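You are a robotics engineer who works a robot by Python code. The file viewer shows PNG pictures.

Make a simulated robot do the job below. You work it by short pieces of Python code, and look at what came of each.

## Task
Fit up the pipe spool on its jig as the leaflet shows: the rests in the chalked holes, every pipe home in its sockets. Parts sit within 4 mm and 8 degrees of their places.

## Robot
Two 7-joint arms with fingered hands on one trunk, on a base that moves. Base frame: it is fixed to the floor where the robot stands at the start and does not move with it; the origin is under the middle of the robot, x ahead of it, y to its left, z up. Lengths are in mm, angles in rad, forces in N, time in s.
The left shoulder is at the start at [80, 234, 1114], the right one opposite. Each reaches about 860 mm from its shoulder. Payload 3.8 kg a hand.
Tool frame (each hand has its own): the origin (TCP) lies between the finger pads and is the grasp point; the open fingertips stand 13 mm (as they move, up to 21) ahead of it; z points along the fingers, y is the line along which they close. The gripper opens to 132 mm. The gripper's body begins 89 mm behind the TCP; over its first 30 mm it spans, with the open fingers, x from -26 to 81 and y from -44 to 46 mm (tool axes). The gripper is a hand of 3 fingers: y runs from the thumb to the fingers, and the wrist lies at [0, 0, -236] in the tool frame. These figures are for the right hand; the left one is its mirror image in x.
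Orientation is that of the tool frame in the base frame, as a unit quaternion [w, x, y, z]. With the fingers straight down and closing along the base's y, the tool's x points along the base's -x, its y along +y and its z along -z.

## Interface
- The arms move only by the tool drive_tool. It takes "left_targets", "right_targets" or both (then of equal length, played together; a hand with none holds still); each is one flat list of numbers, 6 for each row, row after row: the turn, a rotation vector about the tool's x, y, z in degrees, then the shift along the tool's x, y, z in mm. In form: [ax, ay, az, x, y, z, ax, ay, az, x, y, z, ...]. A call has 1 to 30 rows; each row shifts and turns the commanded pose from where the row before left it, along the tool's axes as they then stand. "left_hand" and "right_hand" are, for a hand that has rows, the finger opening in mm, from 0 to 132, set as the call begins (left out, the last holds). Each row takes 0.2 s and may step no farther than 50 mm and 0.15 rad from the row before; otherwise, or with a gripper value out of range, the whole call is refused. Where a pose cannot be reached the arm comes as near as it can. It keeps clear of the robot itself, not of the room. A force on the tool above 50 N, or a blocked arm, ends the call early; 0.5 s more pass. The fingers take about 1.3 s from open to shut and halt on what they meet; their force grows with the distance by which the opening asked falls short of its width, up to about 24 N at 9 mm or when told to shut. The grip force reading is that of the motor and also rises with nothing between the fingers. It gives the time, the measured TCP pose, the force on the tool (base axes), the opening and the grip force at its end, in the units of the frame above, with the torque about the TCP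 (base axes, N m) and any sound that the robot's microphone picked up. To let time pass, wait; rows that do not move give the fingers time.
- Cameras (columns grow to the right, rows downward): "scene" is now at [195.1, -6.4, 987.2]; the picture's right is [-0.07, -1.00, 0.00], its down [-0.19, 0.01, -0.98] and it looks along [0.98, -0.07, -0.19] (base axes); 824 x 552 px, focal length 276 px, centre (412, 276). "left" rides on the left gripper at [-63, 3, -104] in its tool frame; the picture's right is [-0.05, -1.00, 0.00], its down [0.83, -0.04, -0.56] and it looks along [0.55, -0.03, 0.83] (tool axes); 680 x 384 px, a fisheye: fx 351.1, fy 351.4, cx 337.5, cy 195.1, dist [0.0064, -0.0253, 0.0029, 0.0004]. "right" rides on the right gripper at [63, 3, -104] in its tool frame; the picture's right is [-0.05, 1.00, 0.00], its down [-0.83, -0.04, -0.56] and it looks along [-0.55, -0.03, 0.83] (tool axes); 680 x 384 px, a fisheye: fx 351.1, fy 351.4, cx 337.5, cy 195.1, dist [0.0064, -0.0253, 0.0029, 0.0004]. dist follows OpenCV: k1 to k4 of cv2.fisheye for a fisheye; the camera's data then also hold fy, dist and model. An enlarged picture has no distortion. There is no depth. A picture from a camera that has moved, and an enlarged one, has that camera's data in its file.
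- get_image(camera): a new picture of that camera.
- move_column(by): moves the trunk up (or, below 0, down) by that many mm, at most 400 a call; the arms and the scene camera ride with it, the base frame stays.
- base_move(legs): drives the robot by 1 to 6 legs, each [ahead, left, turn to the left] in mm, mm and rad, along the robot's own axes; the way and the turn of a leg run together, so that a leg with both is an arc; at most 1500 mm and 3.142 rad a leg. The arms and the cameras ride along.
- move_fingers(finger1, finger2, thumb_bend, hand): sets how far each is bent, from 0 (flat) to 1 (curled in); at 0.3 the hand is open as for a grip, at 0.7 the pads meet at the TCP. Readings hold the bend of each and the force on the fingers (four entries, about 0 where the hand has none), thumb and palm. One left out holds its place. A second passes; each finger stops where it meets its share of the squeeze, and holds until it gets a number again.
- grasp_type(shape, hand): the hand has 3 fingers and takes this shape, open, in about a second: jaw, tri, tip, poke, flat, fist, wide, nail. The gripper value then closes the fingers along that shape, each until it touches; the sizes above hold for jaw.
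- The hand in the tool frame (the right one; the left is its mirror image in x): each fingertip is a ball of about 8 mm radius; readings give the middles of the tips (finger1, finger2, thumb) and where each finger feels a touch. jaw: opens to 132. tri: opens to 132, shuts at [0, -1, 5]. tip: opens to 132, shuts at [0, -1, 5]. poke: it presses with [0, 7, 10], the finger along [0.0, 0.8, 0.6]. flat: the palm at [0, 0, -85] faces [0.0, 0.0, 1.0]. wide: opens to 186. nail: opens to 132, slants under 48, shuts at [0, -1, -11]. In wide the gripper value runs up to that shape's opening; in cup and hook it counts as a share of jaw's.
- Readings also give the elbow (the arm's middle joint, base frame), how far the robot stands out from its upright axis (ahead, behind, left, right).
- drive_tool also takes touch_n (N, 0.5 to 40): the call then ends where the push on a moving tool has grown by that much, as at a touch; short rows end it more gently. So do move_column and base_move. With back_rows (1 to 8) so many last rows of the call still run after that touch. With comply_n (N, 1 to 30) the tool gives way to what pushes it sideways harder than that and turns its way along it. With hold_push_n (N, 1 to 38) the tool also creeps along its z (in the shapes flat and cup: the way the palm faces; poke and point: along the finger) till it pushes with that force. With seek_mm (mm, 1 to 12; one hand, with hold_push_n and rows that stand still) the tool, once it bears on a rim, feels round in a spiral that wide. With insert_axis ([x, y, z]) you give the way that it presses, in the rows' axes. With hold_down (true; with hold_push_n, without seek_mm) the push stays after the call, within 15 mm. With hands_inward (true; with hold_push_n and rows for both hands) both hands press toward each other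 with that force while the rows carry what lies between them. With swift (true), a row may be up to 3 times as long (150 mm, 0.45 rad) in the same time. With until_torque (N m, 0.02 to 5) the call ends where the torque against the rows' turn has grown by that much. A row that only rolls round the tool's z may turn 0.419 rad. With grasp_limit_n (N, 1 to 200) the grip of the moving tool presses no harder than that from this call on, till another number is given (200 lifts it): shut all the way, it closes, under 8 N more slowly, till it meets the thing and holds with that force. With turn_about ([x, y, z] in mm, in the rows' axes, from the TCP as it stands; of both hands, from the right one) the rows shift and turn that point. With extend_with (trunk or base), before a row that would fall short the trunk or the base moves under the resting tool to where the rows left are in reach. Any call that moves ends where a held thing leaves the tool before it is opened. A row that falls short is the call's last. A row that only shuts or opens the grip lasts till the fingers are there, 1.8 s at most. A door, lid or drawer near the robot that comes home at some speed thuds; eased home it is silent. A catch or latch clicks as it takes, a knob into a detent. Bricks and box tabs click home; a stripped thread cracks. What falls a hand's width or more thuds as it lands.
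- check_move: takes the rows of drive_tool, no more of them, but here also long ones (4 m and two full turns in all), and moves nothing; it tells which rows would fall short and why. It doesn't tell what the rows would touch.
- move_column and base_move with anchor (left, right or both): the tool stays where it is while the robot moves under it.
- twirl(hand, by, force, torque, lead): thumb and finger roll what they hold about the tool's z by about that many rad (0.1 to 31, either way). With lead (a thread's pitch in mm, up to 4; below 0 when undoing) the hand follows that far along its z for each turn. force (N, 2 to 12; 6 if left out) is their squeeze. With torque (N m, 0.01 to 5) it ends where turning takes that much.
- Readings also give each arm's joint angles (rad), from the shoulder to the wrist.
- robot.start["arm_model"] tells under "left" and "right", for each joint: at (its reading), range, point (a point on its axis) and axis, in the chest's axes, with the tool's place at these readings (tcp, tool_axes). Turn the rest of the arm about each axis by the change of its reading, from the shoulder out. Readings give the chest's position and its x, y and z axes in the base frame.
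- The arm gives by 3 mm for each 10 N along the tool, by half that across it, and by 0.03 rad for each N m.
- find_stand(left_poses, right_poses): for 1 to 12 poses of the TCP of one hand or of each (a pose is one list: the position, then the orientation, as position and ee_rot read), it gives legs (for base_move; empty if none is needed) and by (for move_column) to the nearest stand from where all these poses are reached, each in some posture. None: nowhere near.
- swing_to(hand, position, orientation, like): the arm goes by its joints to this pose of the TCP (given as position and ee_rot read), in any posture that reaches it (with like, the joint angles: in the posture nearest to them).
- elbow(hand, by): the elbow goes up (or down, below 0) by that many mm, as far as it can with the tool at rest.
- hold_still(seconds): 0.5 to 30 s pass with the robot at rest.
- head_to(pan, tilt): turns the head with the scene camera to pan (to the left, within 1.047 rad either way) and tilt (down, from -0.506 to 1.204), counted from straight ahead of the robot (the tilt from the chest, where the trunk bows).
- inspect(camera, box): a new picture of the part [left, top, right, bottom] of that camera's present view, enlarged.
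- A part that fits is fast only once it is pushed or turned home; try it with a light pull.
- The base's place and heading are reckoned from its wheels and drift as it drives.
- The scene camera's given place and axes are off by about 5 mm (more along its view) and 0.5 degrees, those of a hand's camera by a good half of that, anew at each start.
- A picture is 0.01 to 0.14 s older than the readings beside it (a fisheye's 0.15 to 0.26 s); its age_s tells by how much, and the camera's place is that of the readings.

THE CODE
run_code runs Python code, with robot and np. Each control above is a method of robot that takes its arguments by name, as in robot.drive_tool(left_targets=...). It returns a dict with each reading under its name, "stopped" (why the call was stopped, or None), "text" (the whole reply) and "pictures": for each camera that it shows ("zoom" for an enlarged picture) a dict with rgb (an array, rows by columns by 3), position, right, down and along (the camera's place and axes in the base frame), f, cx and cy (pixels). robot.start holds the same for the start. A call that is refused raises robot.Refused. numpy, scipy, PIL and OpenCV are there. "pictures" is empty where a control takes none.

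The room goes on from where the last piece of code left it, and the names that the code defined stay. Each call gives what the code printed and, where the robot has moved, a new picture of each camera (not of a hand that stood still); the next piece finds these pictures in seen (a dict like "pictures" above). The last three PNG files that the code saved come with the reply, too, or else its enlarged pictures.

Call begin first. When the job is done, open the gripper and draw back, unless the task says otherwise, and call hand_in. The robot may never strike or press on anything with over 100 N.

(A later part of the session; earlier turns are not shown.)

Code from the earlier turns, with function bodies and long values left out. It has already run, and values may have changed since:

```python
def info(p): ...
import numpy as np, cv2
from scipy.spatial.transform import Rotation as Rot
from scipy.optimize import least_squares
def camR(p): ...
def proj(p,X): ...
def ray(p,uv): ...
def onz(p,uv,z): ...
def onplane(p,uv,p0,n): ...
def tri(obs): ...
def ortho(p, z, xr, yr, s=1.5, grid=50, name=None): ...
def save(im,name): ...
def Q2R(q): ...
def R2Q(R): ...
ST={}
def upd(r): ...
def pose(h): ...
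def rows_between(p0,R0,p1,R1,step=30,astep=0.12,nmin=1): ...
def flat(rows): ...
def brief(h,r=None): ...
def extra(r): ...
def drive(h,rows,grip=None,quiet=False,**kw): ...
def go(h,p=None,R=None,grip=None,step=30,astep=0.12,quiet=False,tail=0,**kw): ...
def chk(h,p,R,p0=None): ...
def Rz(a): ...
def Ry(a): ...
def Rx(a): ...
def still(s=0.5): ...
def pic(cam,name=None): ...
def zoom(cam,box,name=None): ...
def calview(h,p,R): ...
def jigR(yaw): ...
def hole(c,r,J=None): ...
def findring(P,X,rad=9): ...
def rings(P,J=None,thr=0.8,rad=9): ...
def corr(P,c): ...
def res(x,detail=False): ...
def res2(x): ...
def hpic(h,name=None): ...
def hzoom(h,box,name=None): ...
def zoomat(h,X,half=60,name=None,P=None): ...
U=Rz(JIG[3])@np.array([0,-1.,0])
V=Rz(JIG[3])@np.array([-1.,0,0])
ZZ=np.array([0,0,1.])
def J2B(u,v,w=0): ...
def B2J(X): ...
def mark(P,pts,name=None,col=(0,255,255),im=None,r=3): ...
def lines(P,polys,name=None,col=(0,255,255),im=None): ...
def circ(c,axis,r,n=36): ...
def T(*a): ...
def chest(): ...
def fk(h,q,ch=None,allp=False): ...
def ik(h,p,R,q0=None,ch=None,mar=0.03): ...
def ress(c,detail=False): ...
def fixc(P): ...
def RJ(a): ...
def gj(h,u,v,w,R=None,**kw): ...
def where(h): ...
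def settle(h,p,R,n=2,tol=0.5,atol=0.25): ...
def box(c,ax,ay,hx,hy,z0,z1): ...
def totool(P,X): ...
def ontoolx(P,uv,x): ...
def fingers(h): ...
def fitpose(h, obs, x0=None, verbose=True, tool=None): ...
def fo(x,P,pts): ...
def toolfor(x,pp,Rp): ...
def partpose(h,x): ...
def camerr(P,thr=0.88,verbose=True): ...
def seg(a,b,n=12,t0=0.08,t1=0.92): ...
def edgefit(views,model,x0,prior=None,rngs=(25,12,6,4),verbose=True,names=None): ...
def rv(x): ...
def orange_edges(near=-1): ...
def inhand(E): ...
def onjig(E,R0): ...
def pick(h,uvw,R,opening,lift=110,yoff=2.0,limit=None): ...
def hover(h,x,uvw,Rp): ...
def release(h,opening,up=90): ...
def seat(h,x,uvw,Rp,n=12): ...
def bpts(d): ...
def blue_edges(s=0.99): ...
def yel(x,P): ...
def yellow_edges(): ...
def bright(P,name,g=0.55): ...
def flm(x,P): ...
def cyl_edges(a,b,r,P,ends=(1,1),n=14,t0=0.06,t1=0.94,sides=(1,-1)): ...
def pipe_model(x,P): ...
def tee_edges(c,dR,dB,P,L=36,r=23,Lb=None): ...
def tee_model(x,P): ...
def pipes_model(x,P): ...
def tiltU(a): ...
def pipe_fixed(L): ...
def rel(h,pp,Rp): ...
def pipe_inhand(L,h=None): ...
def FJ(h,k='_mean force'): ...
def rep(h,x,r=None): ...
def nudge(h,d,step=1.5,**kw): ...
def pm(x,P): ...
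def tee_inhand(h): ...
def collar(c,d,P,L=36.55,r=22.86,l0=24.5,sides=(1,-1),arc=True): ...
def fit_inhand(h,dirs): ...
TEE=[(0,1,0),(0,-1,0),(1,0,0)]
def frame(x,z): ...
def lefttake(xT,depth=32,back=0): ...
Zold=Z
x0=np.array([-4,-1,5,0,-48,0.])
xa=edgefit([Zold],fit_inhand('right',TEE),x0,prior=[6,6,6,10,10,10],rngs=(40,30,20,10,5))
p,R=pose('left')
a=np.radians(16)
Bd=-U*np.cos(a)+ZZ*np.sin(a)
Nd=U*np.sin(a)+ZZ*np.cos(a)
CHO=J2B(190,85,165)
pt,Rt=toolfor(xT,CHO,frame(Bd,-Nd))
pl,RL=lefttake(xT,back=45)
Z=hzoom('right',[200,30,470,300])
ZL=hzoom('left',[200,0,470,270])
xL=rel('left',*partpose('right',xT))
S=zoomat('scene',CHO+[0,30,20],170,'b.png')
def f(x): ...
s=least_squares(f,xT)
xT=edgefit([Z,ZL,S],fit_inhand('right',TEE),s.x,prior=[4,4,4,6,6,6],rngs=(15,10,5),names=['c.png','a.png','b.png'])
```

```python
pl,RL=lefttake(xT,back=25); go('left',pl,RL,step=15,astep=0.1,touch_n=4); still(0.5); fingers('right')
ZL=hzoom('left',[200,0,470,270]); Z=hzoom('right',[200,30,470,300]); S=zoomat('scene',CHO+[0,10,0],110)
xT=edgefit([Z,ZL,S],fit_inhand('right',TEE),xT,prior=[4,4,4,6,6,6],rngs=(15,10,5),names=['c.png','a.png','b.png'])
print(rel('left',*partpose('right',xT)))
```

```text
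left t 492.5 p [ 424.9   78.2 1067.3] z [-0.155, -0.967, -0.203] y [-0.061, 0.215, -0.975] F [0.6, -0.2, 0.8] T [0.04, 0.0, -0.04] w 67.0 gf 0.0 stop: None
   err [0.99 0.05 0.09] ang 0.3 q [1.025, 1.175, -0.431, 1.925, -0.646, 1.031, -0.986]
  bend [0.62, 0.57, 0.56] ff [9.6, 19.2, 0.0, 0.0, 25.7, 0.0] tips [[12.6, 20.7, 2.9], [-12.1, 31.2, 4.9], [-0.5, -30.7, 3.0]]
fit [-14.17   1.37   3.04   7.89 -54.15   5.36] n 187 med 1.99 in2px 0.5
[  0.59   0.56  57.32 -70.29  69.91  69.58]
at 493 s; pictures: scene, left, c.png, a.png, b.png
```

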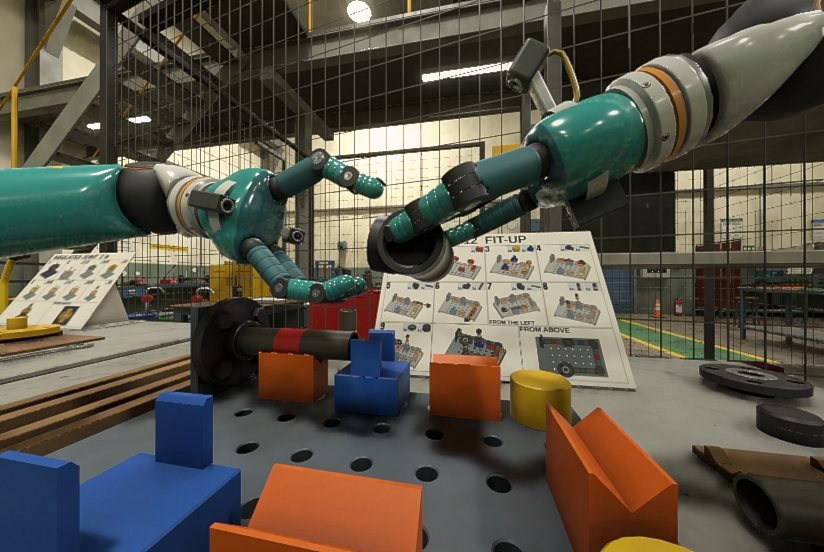

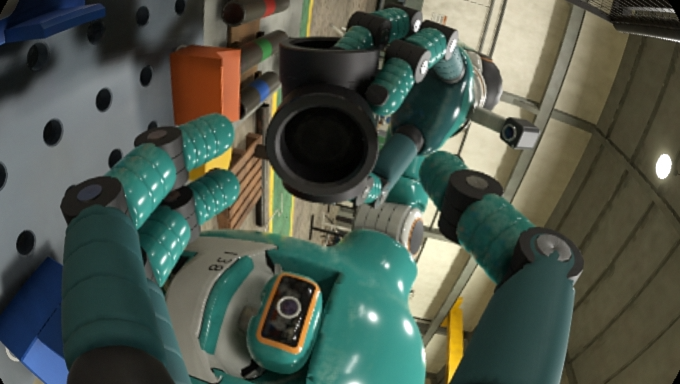

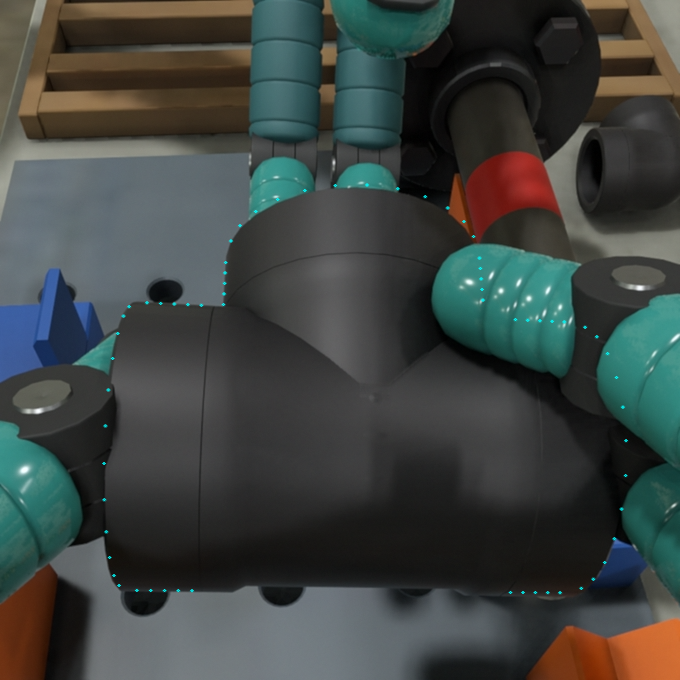

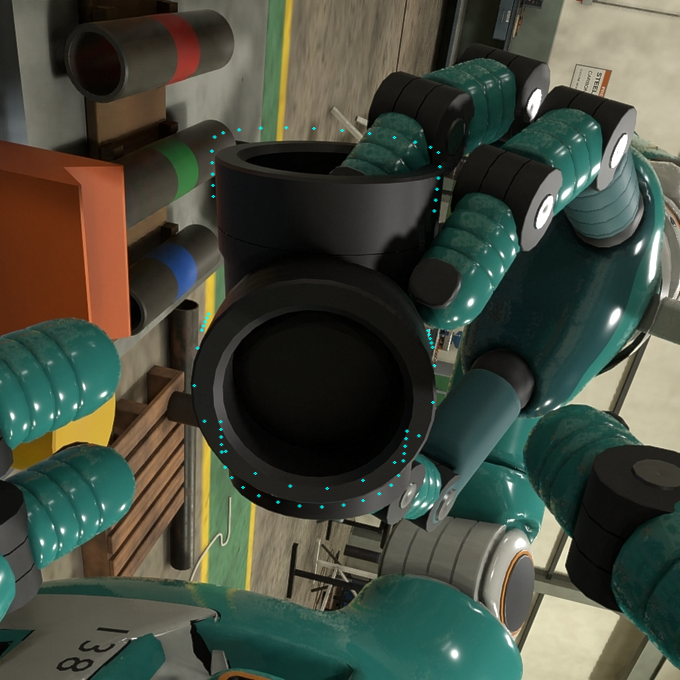

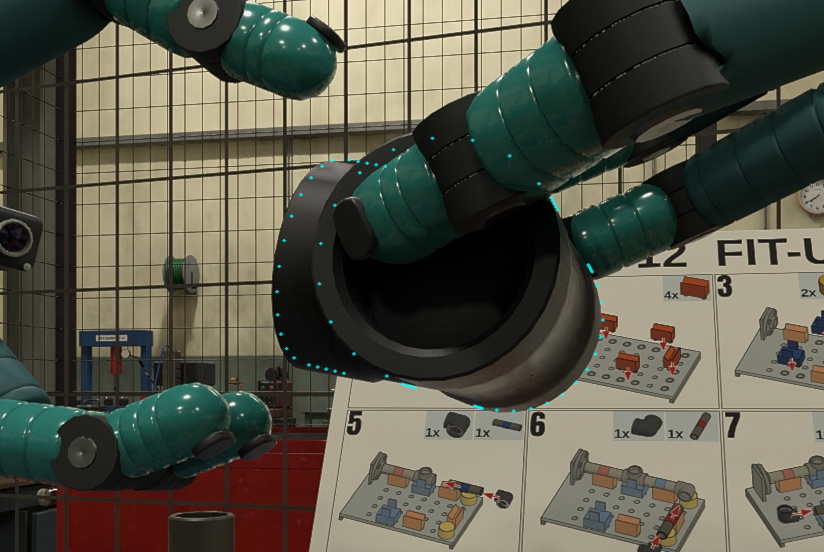

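```python
xL=rel('left',*partpose('right',xT)); xL[0]+=2.5
xL=edgefit([ZL],fit_inhand('left',TEE),xL,prior=[3,3,1,2,2,2],rngs=(15,10,5),names=['a.png'])
c,Rb=partpose('left',xL); B=Rb[:,0]; mN=Rb[:,2]
pl=c+B*31.5; RL=np.c_[np.cross(mN,-B),mN,-B]
r=go('left',pl,RL,step=6,touch_n=4); still(0.5)
xL=rel('left',c,Rb); print(xL)
ZL=hzoom('left',[200,30,470,300]); xL=edgefit([ZL],fit_inhand('left',TEE),xL,prior=[3,3,1,2,2,2],rngs=(15,10,5),names=['a.png'])
S=zoomat('scene',CHO+[0,10,0],110,'b.png')
```

```text
fit [  2.78  -0.78  55.23 -67.6   68.43  69.94] n 71 med 0.44 in2px 0.82
left t 494.5 p [ 417.5   55.1 1062.9] z [-0.159, -0.972, -0.174] y [-0.073, 0.188, -0.98] F [-0.1, 0.4, 0.1] T [0.0, 0.02, 0.0] w 67.0 gf 0.0 stop: None
   err [-1.09 -0.66  0.39] ang 0.17 q [1.025, 1.131, -0.461, 1.963, -0.674, 0.967, -0.967]
[ -0.91   0.47  30.98 -69.4   69.31  69.12]
fit [ -2.5    0.33  30.99 -69.48  69.19  69.32] n 70 med 0.55 in2px 0.77
at 495 s; pictures: scene, left, a.png, b.png
```

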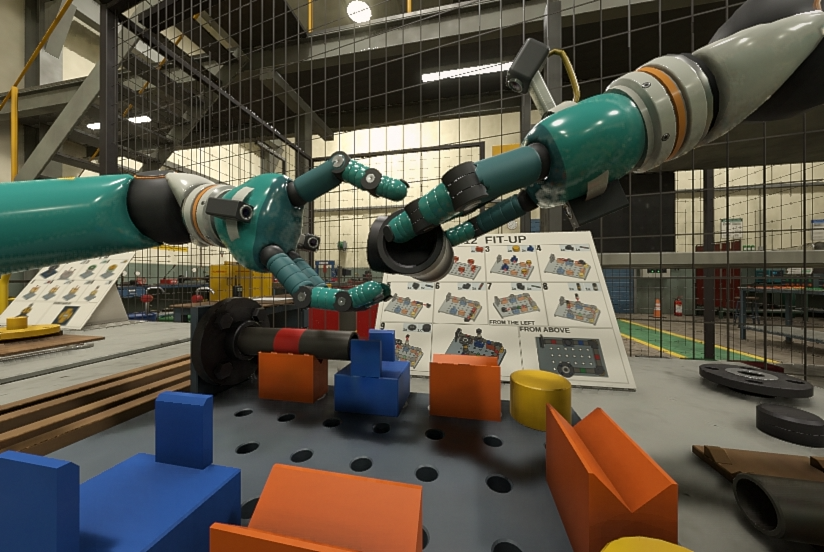

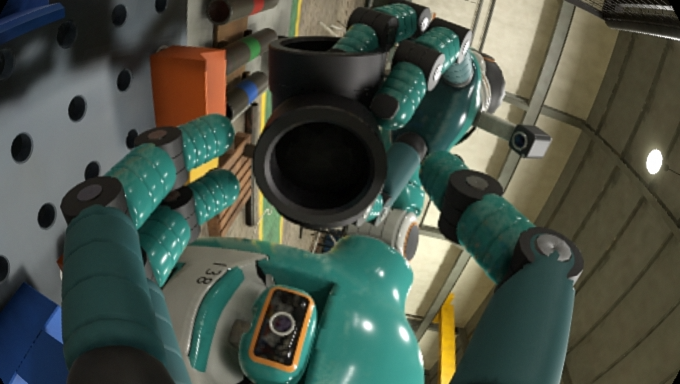

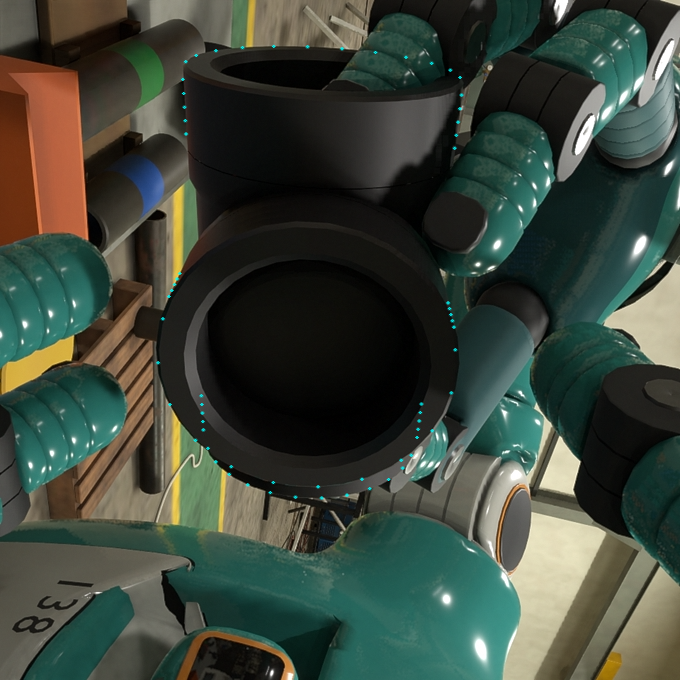

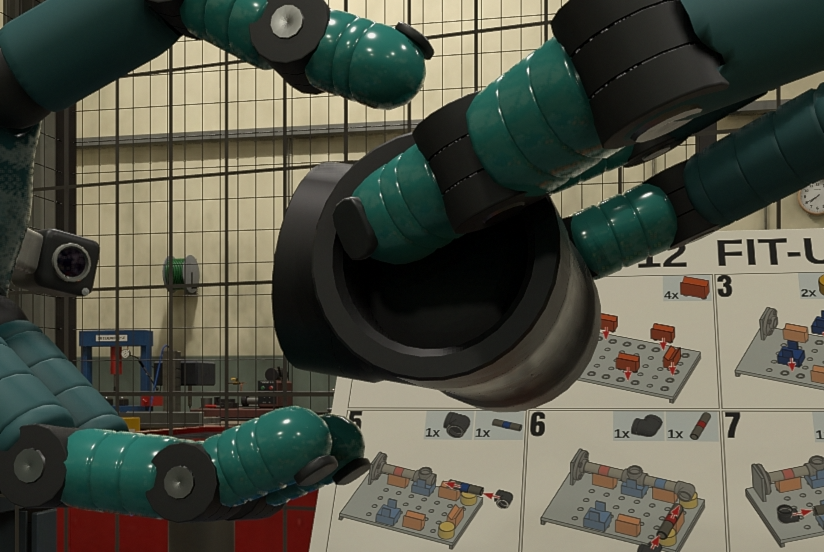

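```python
drive('left',[[0,0,0,-1.5,0,0.5]],quiet=True)
drive('left',[[0]*6]*2,grip=0); still(0.5); fingers('left'); print(ST['left_touch'],ST['left_mean force'],ST['right_mean force']); fingers('right')
ZL=hzoom('left',[200,30,470,300]); xL=edgefit([ZL],fit_inhand('left',TEE),xL,prior=[3,3,1,2,2,2],rngs=(15,10,5),names=['a.png'])
S=zoomat('scene',CHO+[0,10,0],110,'b.png')
```

```text
left t 498.0 p [ 419.3   53.8 1064. ] z [-0.163, -0.971, -0.175] y [-0.075, 0.189, -0.979] F [-1.4, -1.8, -0.4] T [0.04, 0.1, -0.01] w 40.0 gf 24.2 stop: None
  bend [0.57, 0.58, 0.59] ff [11.3, 11.6, 0.0, 0.0, 21.9, 0.0] tips [[-12.0, 30.4, 5.4], [11.3, 27.4, 4.4], [-0.2, -26.0, 4.6]]
[[-11.6, 24.8, 5.3], [8.2, 25.1, 5.8], [-0.5, -21.3, 4.3]] [-1.7, -2.1, 0.25] [1.63, 2.1, -4.27]
  bend [0.62, 0.57, 0.56] ff [8.8, 20.7, 0.1, 0.0, 25.4, 0.1] tips [[12.1, 22.0, 4.0], [-11.8, 30.4, 4.9], [-0.5, -30.7, 3.0]]
fit [ -1.09   1.8   30.03 -69.35  68.98  70.19] n 70 med 0.51 in2px 0.84
at 498 s; pictures: scene, left, a.png, b.png
```

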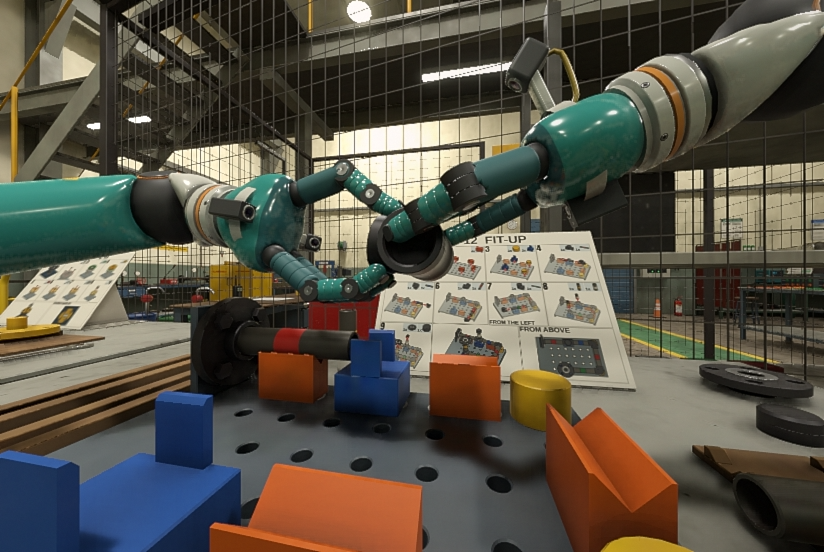

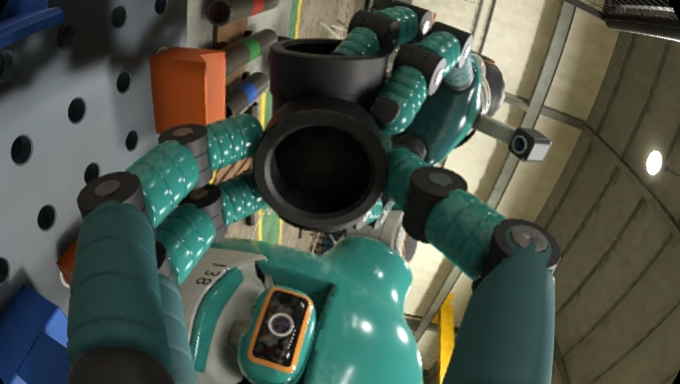

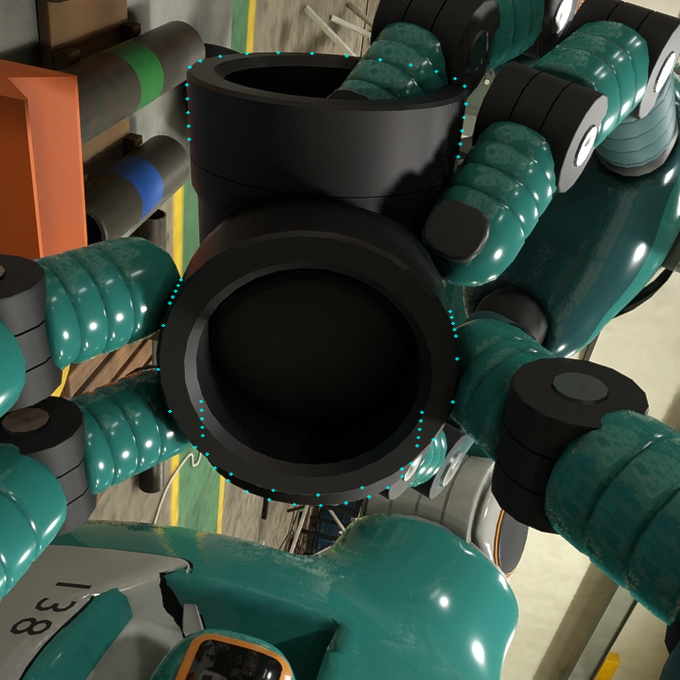

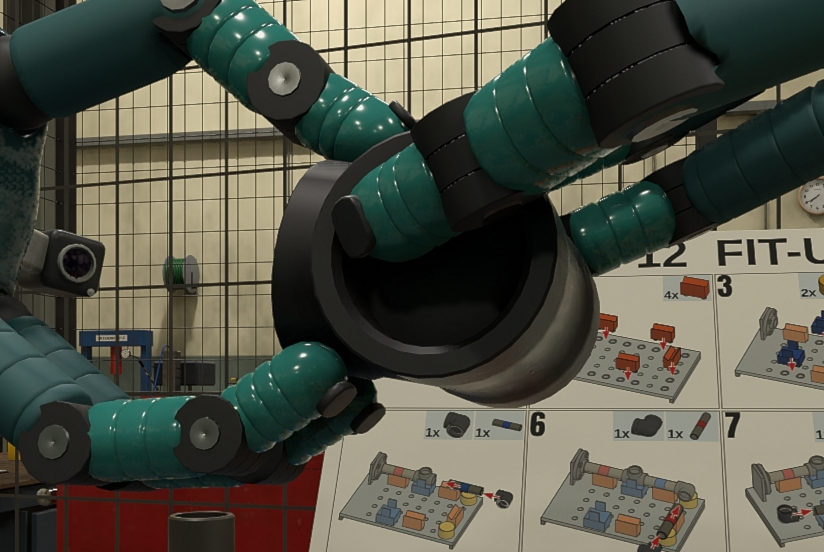

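```python
r=upd(robot.move_fingers(finger1=0.36,finger2=0.36,thumb_bend=0.36,hand='right')); extra(r); fingers('right'); fingers('left'); print(ST['left_contact_force'],ST['right_contact_force'])
assert max(ST['right_bend'])<0.42 and ST['left_grip_width']>35
p,R=pose('right'); go('right',p-R[:,2]*80,R,step=25,quiet=True)
c,Rb=partpose('left',xL)
RUP=frame(ZZ,-U*0+np.cross(ZZ,Rb[:,1]-ZZ*(Rb[:,1]@ZZ)))   # branch up, run as it lies
pt,Rt=toolfor(xL,c+[0,20,0],RUP); go('left',pt,Rt,step=20,astep=0.12); still(0.5); fingers('left'); print(ST['left_mean force'])
ZL=hzoom('left',[200,30,470,300]); xL=edgefit([ZL],fit_inhand('left',TEE),xL,prior=[3,3,1,4,4,4],rngs=(15,10,5),names=['a.png'])
```

```text
bend [0.36, 0.36, 0.38] ff [0.0, 0.0, 0.0, 0.0, 0.0, 0.0] tips [[11.4, 63.7, 5.4], [-11.7, 64.8, 4.5], [-0.3, -65.0, 3.9]]
  bend [0.56, 0.58, 0.59] ff [9.6, 9.6, 0.0, 0.0, 13.1, 0.1] tips [[-11.7, 31.1, 4.7], [11.3, 27.4, 4.4], [-0.2, -26.0, 4.6]]
[0.4, -1.1, 0.5] [-0.3, 0.4, -0.4]
left t 504.4 p [ 412.9   43.7 1085.4] z [0.01, 0.003, -1.0] y [0.14, 0.99, 0.005] F [-0.6, -0.5, -5.8] T [0.0, 0.03, 0.01] w 38.5 gf 24.2 stop: None
   err [-1.15 -1.14 -0.32] ang 0.21 q [2.173, 0.874, -1.127, 1.805, -1.18, 1.787, -0.225]
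  bend [0.56, 0.58, 0.59] ff [12.1, 10.6, 0.0, 0.0, 22.4, 0.0] tips [[-11.7, 31.1, 4.7], [12.8, 27.0, 5.0], [-0.2, -26.0, 4.6]]
[0.18, -0.11, -5.82]
fit [ -2.2    3.5   31.42 -71.12  69.08  73.84] n 70 med 0.38 in2px 0.89
at 505 s; pictures: scene, right, left, a.png
```

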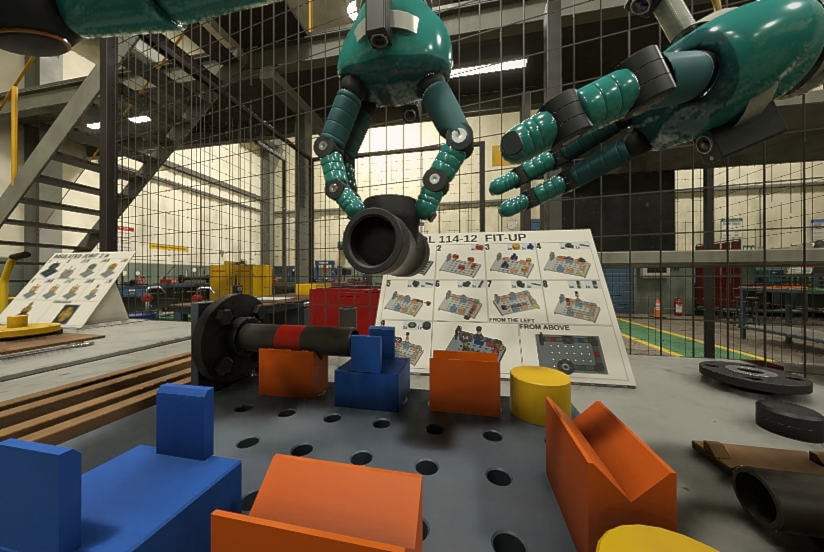

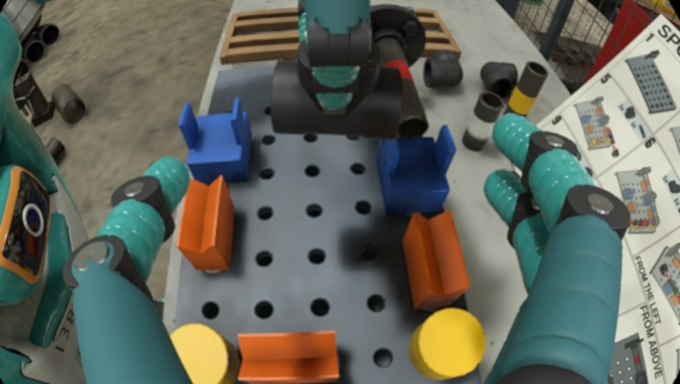

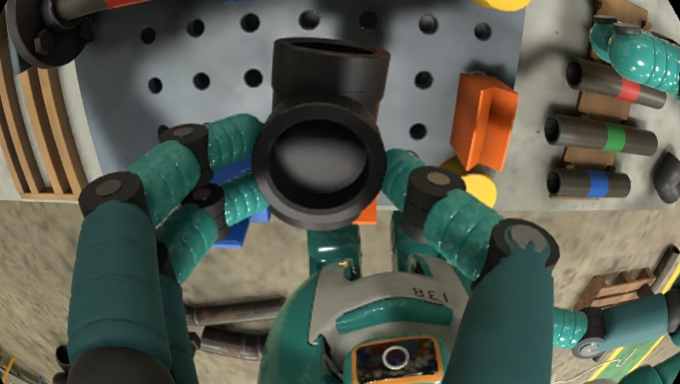

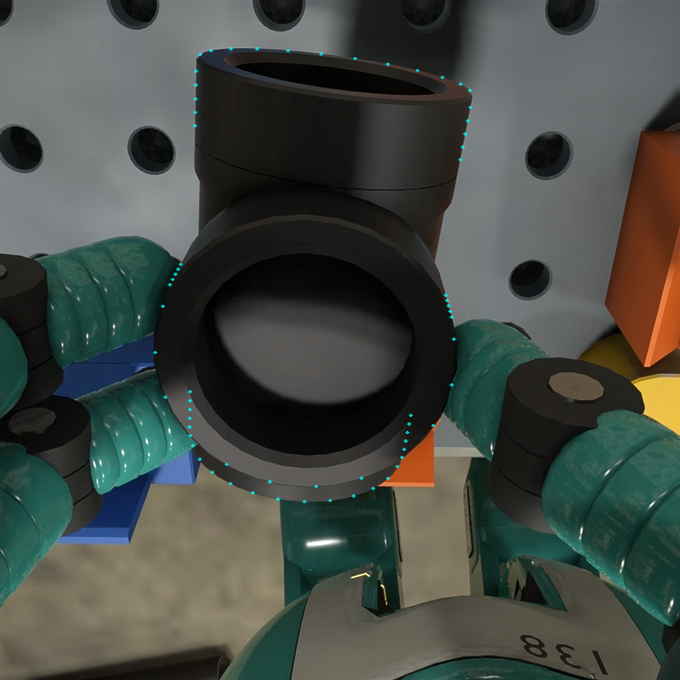

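```python
RTEE=np.c_[ZZ,U,-V]
p,R=pose('right'); go('right',p+U*40+[0,0,-10],R,quiet=True)
pt,Rt=toolfor(xL,J2B(143,0,115),RTEE); go('left',pt,Rt,step=20,astep=0.12); robot.head_to(pan=0.2,tilt=0.1); still(0.6); fingers('left')
c=partpose('left',xL)[0]
ZL=hzoom('left',[200,30,470,300]); ZR=zoomat('right',c,70); S=zoomat('scene',c-[0,0,15],55)
xL=edgefit([ZL,ZR,S],fit_inhand('left',TEE),xL,prior=[3,3,3,4,4,4],rngs=(15,10,5),names=['a.png','b.png','c.png'])
print(partpose('left',xL)[1].T@np.c_[U,V,ZZ])
```

```text
left t 508.9 p [ 499.2   69.4 1040.7] z [-0.001, -0.04, -0.999] y [0.999, -0.034, 0.001] F [-0.1, -0.2, -5.8] T [-0.02, 0.02, -0.03] w 38.8 gf 23.8 stop: None
   err [1.22 0.45 0.64] ang 0.21 q [1.97, 0.85, -1.091, 1.588, -1.377, 1.78, -1.962]
  bend [0.57, 0.59, 0.59] ff [13.1, 10.1, 0.1, 0.1, 23.2, 0.0] tips [[-11.7, 30.1, 5.8], [12.8, 27.0, 5.0], [-0.2, -26.0, 4.6]]
fit [ -2.42   2.29  32.81 -70.34  66.59  74.84] n 164 med 1.67 in2px 0.55
[[-0.01 -0.04  1.  ]
 [ 1.    0.02  0.01]
 [ 0.02 -1.   -0.04]]
at 511 s; pictures: scene, right, left, a.png, b.png, c.png
```

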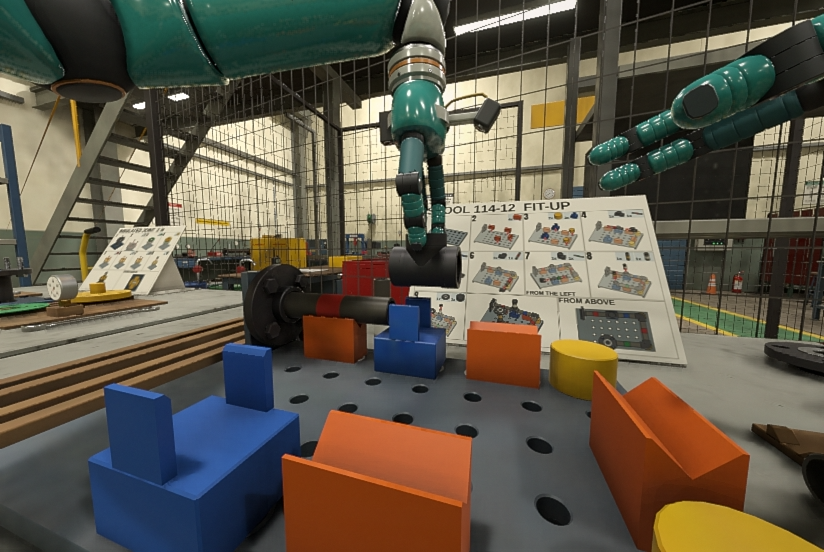

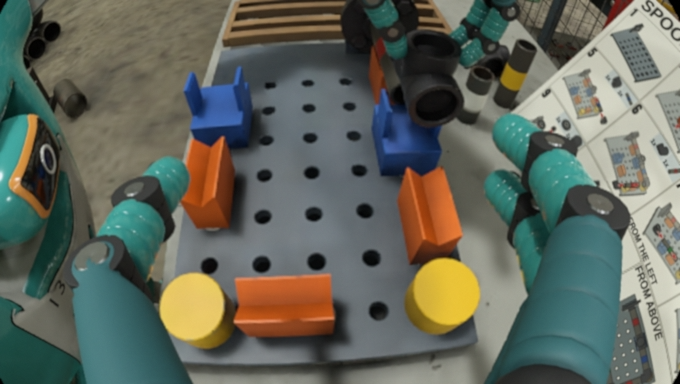

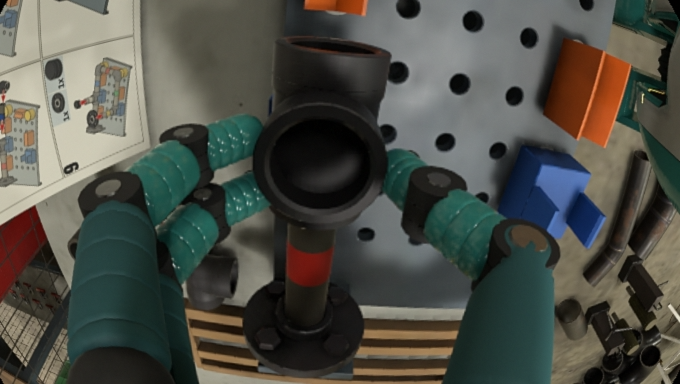

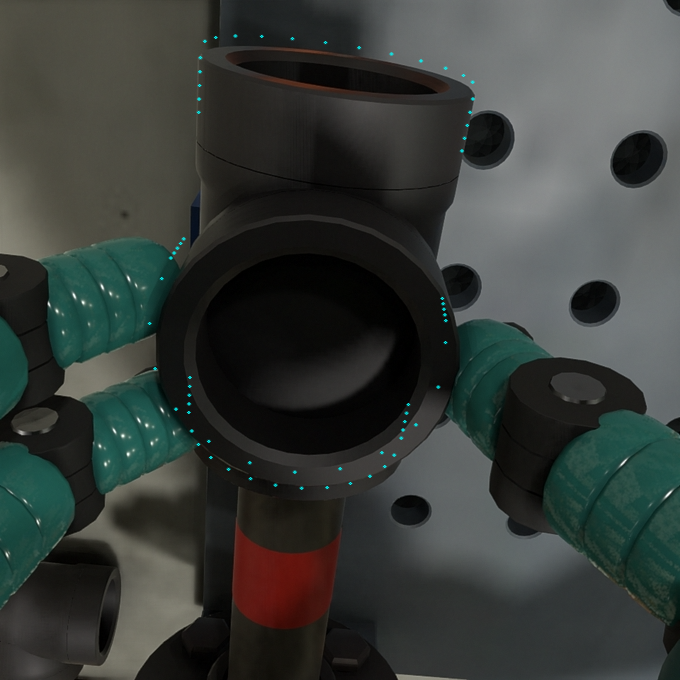

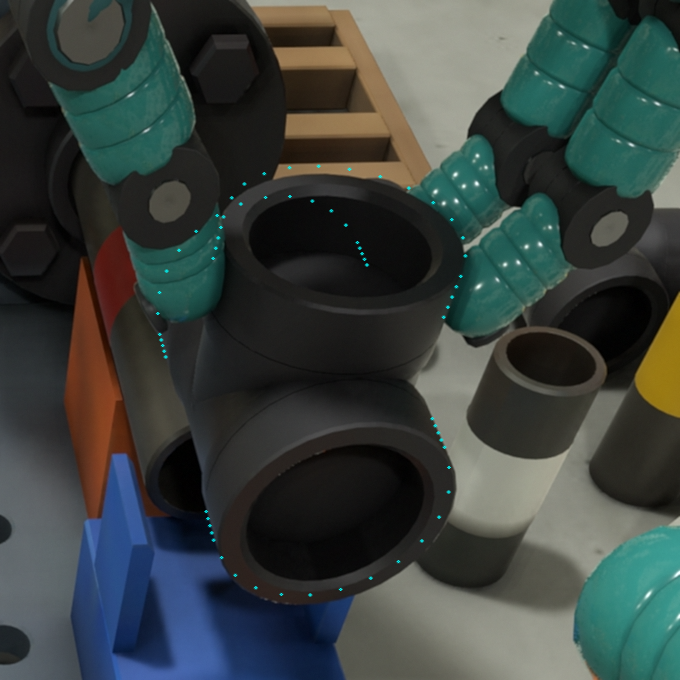

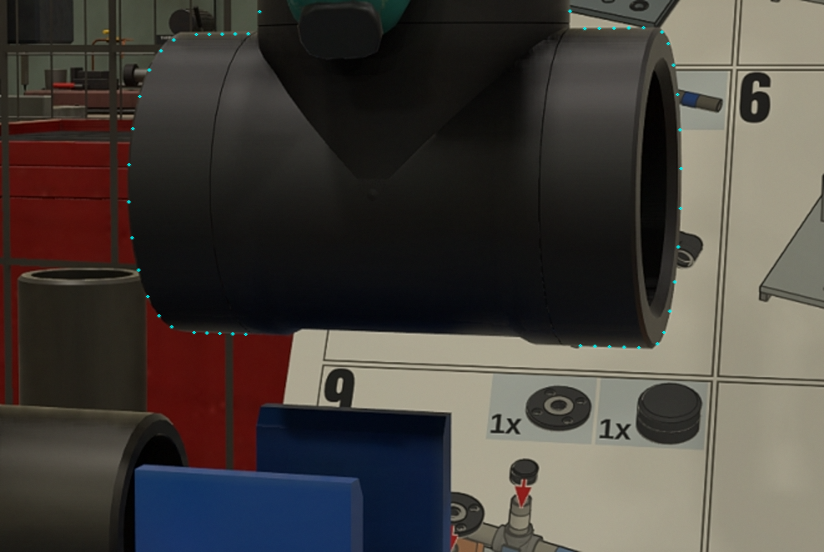

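```python
def occluded(pts,C,cyls):
    t=np.linspace(3,90,60); d=C-pts; d/=np.linalg.norm(d,axis=1,keepdims=True); Q=pts[:,None,:]+d[:,None,:]*t[None,:,None]
    o=np.zeros(len(pts),bool)
    for a,dd,L,r in cyls:
        s=(Q-a)@dd; rr=np.linalg.norm(Q-a-s[...,None]*dd,axis=-1); o|=((s>-0.1)&(s<L-0.7)&(rr<r-0.7)).any(1)
    return o
def fitfit(views,dirs,c0,R0,own=None,prior=(3,3,3,5,5,5),shift=1.5,rngs=(20,10,5),names=None,verbose=True):
    """pose (base frame) of a fitting with collars along dirs; views other than own may shift"""
    def parts(x,P):
        i=[k for k,v in enumerate(views) if v is P][0]
        c=c0+x[:3]+(x[6+3*i:9+3*i] if i!=own else 0); Rb=rv(x[3:6])@R0; E=[]
        for d in dirs: E+=collar(c,Rb@np.array(d,float),P)
        return E,c,Rb
    x=np.zeros(6+3*len(views))
    for rg in (rngs[:1],rngs[1:]):
        masks={}
        for i,P in enumerate(views):
            E,c,Rb=parts(x,P); cy=[(c,Rb@np.array(d,float),36.55,22.86) for d in dirs]
            masks[i]=[~occluded(e,np.asarray(P['position'],float),cy) for e in E]
        # freeze the arc choice by keeping masks per edge
        def m(xx,P):
            i=[k for k,v in enumerate(views) if v is P][0]
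            return [e[k] for e,k in zip(parts(xx,P)[0],masks[i]) if k.sum()>=3]
        xs=x.copy()
        x=edgefit(views,lambda y,P:m(y,P),x,prior=list(prior)+[shift]*(3*len(views)),rngs=rg,verbose=verbose and len(rg)>1,names=names if len(rg)>1 else None)
    return c0+x[:3],rv(x[3:6])@R0
def show(c,R,R0=None):
    s='uvw %s'%B2J(c)
    if R0 is not None: s+=' turn about (u,v,w) %s'%(np.c_[U,V,ZZ].T@np.degrees(Rot.from_matrix(R@R0.T).as_rotvec()))
    print(s)
c,Rb=partpose('left',np.array([-2.2,3.5,31.42,-71.12,69.08,73.84]))
c,Rb=fitfit([ZL,ZR,S],TEE,c,Rb,own=0,names=['a.png','b.png','c.png']); show(c,Rb,RTEE)
xL=rel('left',c,Rb); print(xL)
```

```text
fit [-1.43  1.08  0.76 -0.55 -0.35 -0.4  -0.    0.    0.    0.03 -3.83 -2.26 -0.67 -1.45 -1.95] n 170 med 0.36 in2px 0.89
uvw [141.52   0.82 116.6 ] turn about (u,v,w) [ 0.32  0.44 -0.71]
[ -1.21   2.03  30.63 -71.95  68.78  73.57]
at 511 s; pictures: a.png, b.png, c.png
```

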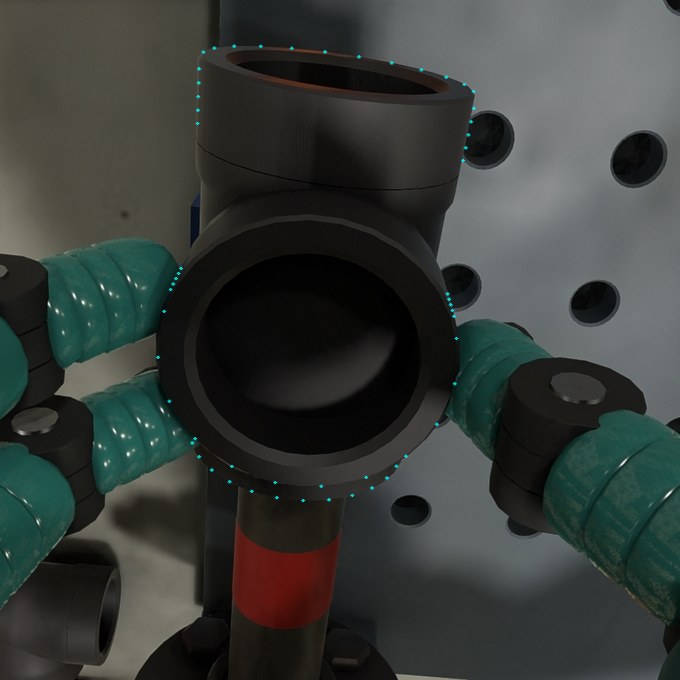

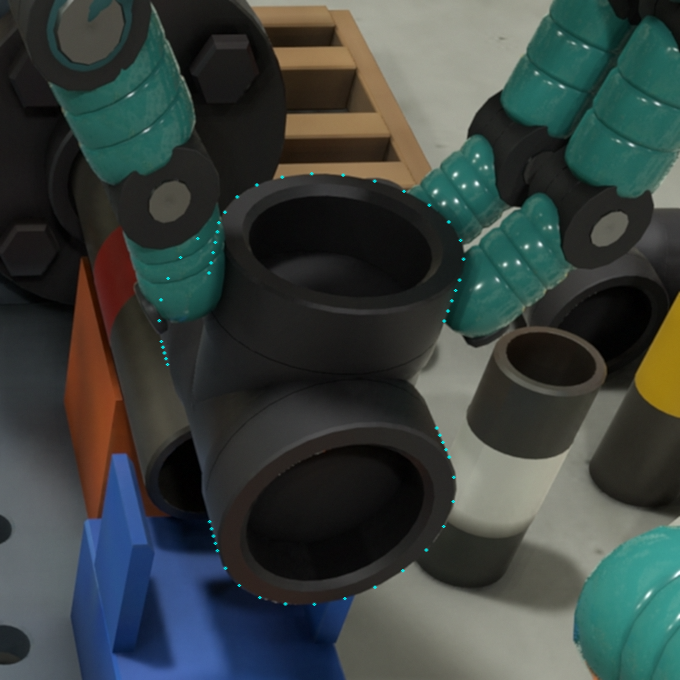

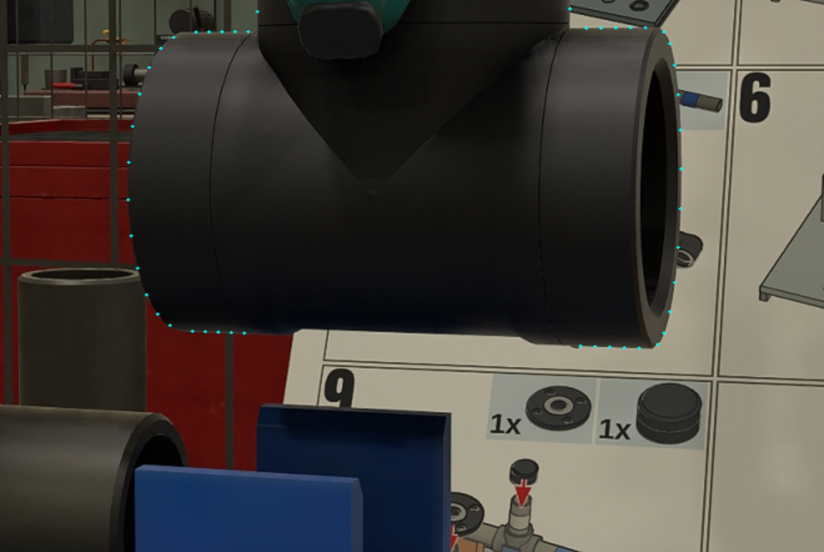

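```python
pt,Rt=toolfor(xL,J2B(143,1,100),RTEE); go('left',pt,Rt,step=10,quiet=True); still(0.6)
ZP=hzoom('left',[200,110,470,380]); 
def pm2(x,P):
    c=J2B(25,x[0],x[1]); return cyl_edges(c-U*50,c+U*40,16.7,P,ends=(0,0))
xx=edgefit([ZP],pm2,[0,61.5],prior=[3,0.5],rngs=(15,8,4),names=['a.png'])
show(*partpose('left',xL),RTEE)
ZR=zoomat('right',J2B(143,0,85),70,'b.png')
```

```text
fit [-0.31 61.98] n 30 med 0.46 in2px 0.93
uvw [144.14   0.36  99.98] turn about (u,v,w) [ 0.04  0.22 -0.06]
at 512 s; pictures: scene, left, a.png, b.png
```

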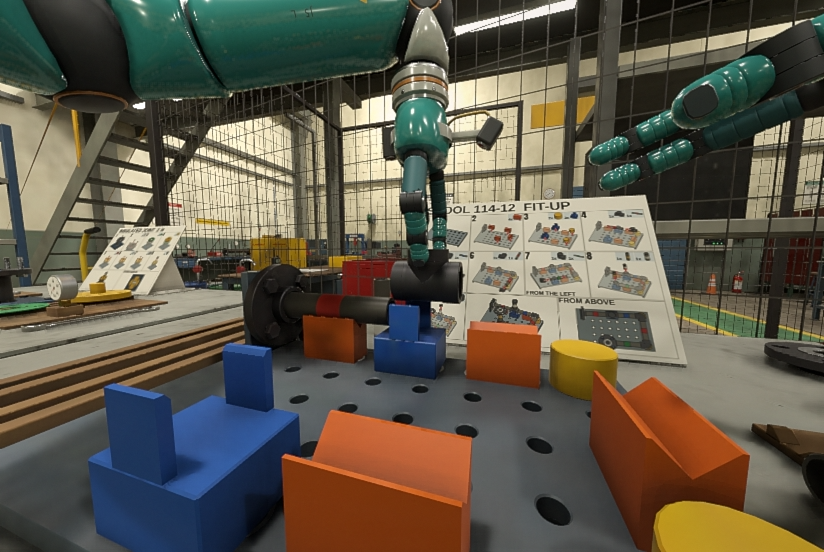

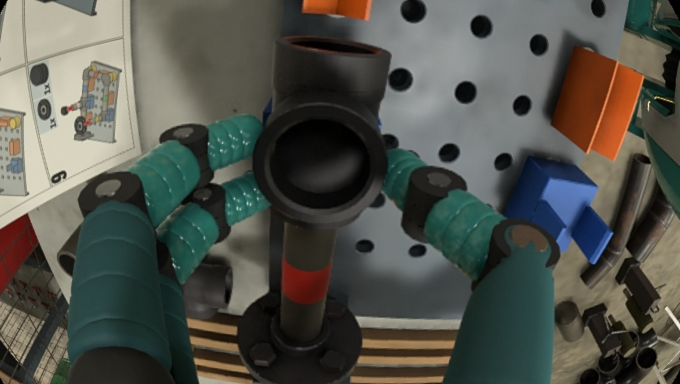

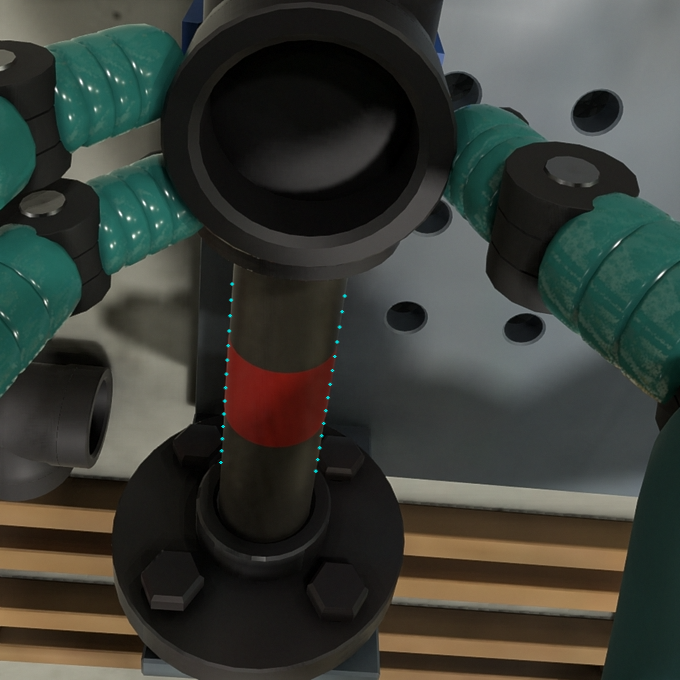

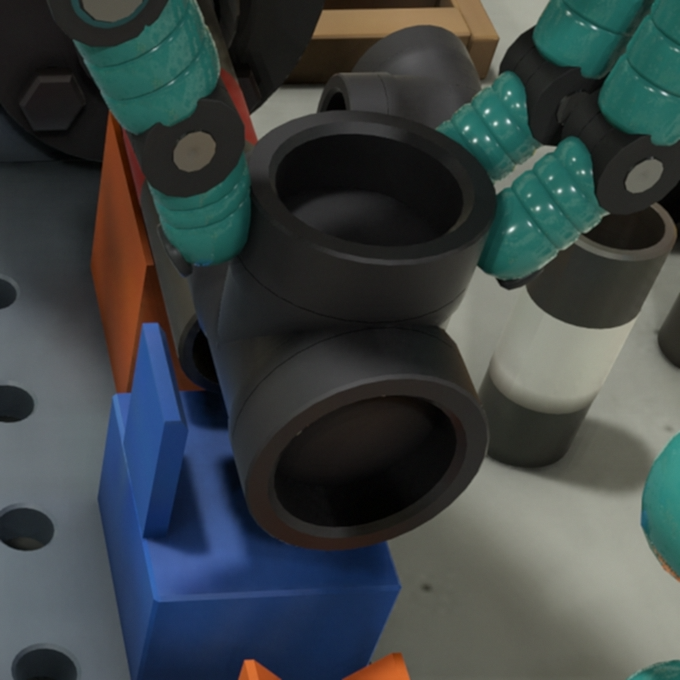

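```python
r=nudge('left',(-1.5,-0.3,-28),step=3,touch_n=5); rep('left',xL,r)
if not r['stopped']:
    r=nudge('left',(0,0,-13),step=1.2,touch_n=3.5); rep('left',xL,r)
show(*partpose('left',xL),RTEE); fingers('left')
ZR=zoomat('right',J2B(143,0,65),60,'b.png'); S=zoomat('scene',J2B(130,0,65),50,'a.png')
```

```text
part [143.9   -0.56  71.88] F(u,v,w) [-0.01  0.17 -5.38] T [0.01, -0.01, -0.01] w 38.8 | 
part [143.85  -0.06  62.88] F(u,v,w) [ 0.03  0.26 -4.61] T [0.02, 0.04, 0.0] w 38.4 | stopped in row 10 (left hand): the force on the tool changed
uvw [143.85  -0.06  62.88] turn about (u,v,w) [ 0.12  0.13 -0.06]
  bend [0.57, 0.59, 0.59] ff [13.2, 10.1, 0.0, 0.0, 23.2, 0.0] tips [[-11.7, 30.1, 5.8], [12.8, 27.0, 5.0], [-0.2, -26.0, 4.6]]
at 518 s; pictures: scene, left, b.png, a.png
```

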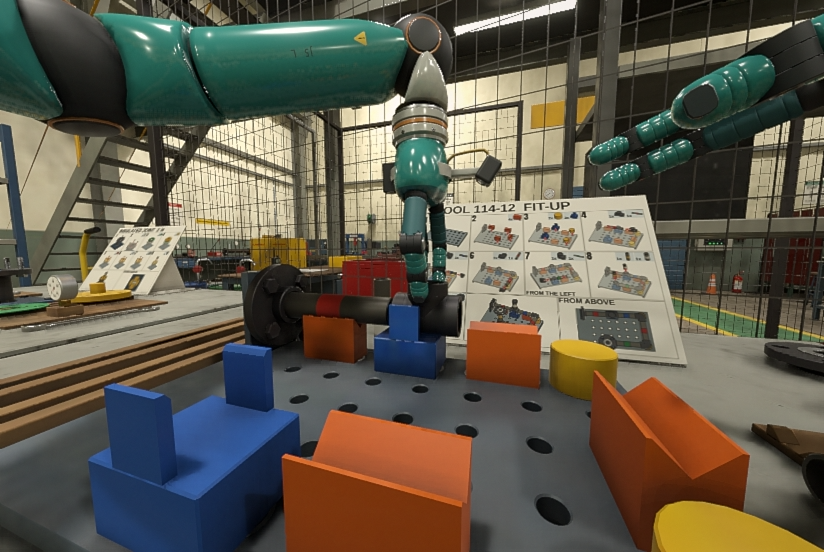

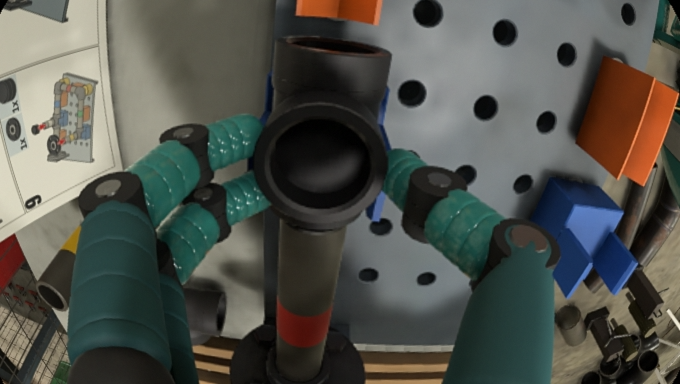

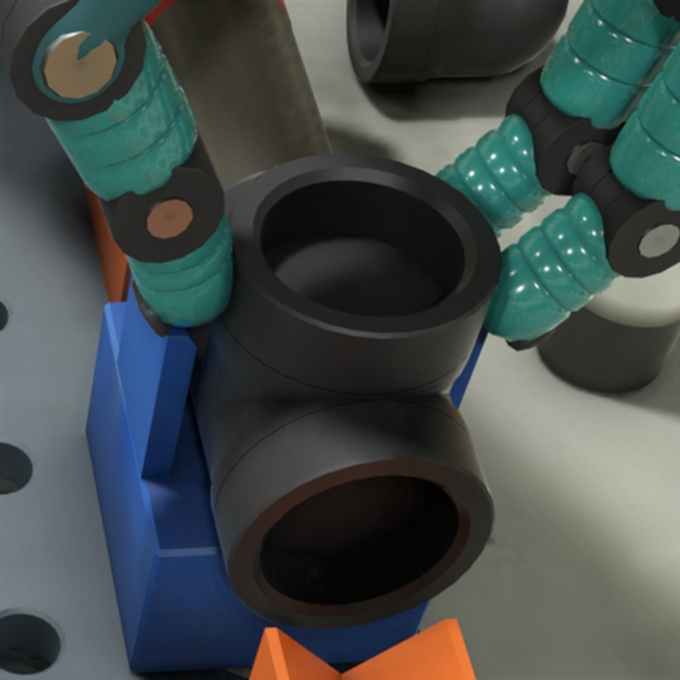

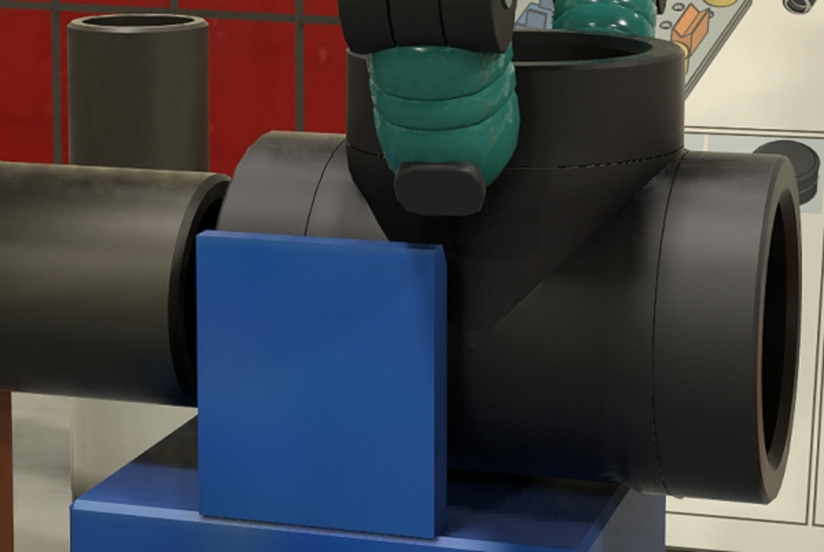

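```python
for i in range(5):
    r=nudge('left',(-5,0,0),step=1.25,touch_n=7); rep('left',xL,r)
    if r['stopped']: break
ZR=zoomat('right',J2B(130,0,65),60,'b.png'); S=zoomat('scene',J2B(125,0,65),50,'a.png')
```

```text
part [139.17  -0.14  62.08] F(u,v,w) [ 0.39  0.16 -3.33] T [0.04, 0.02, 0.0] w 38.4 | 
part [133.38   1.23  62.47] F(u,v,w) [ 0.82 -0.13 -3.22] T [0.03, 0.0, 0.0] w 38.3 | 
part [129.83   0.9   61.38] F(u,v,w) [ 0.54 -0.33 -2.57] T [0.02, -0.03, -0.01] w 38.3 | 
part [124.31  -1.06  62.48] F(u,v,w) [ 0.91 -0.33 -3.11] T [0.04, 0.01, -0.02] w 38.2 | 
part [123.86  -0.3   63.29] F(u,v,w) [ 7.03 -0.08 -3.69] T [-0.04, 0.01, 0.05] w 38.0 |
at 526 s; pictures: scene, left, b.png, a.png
```

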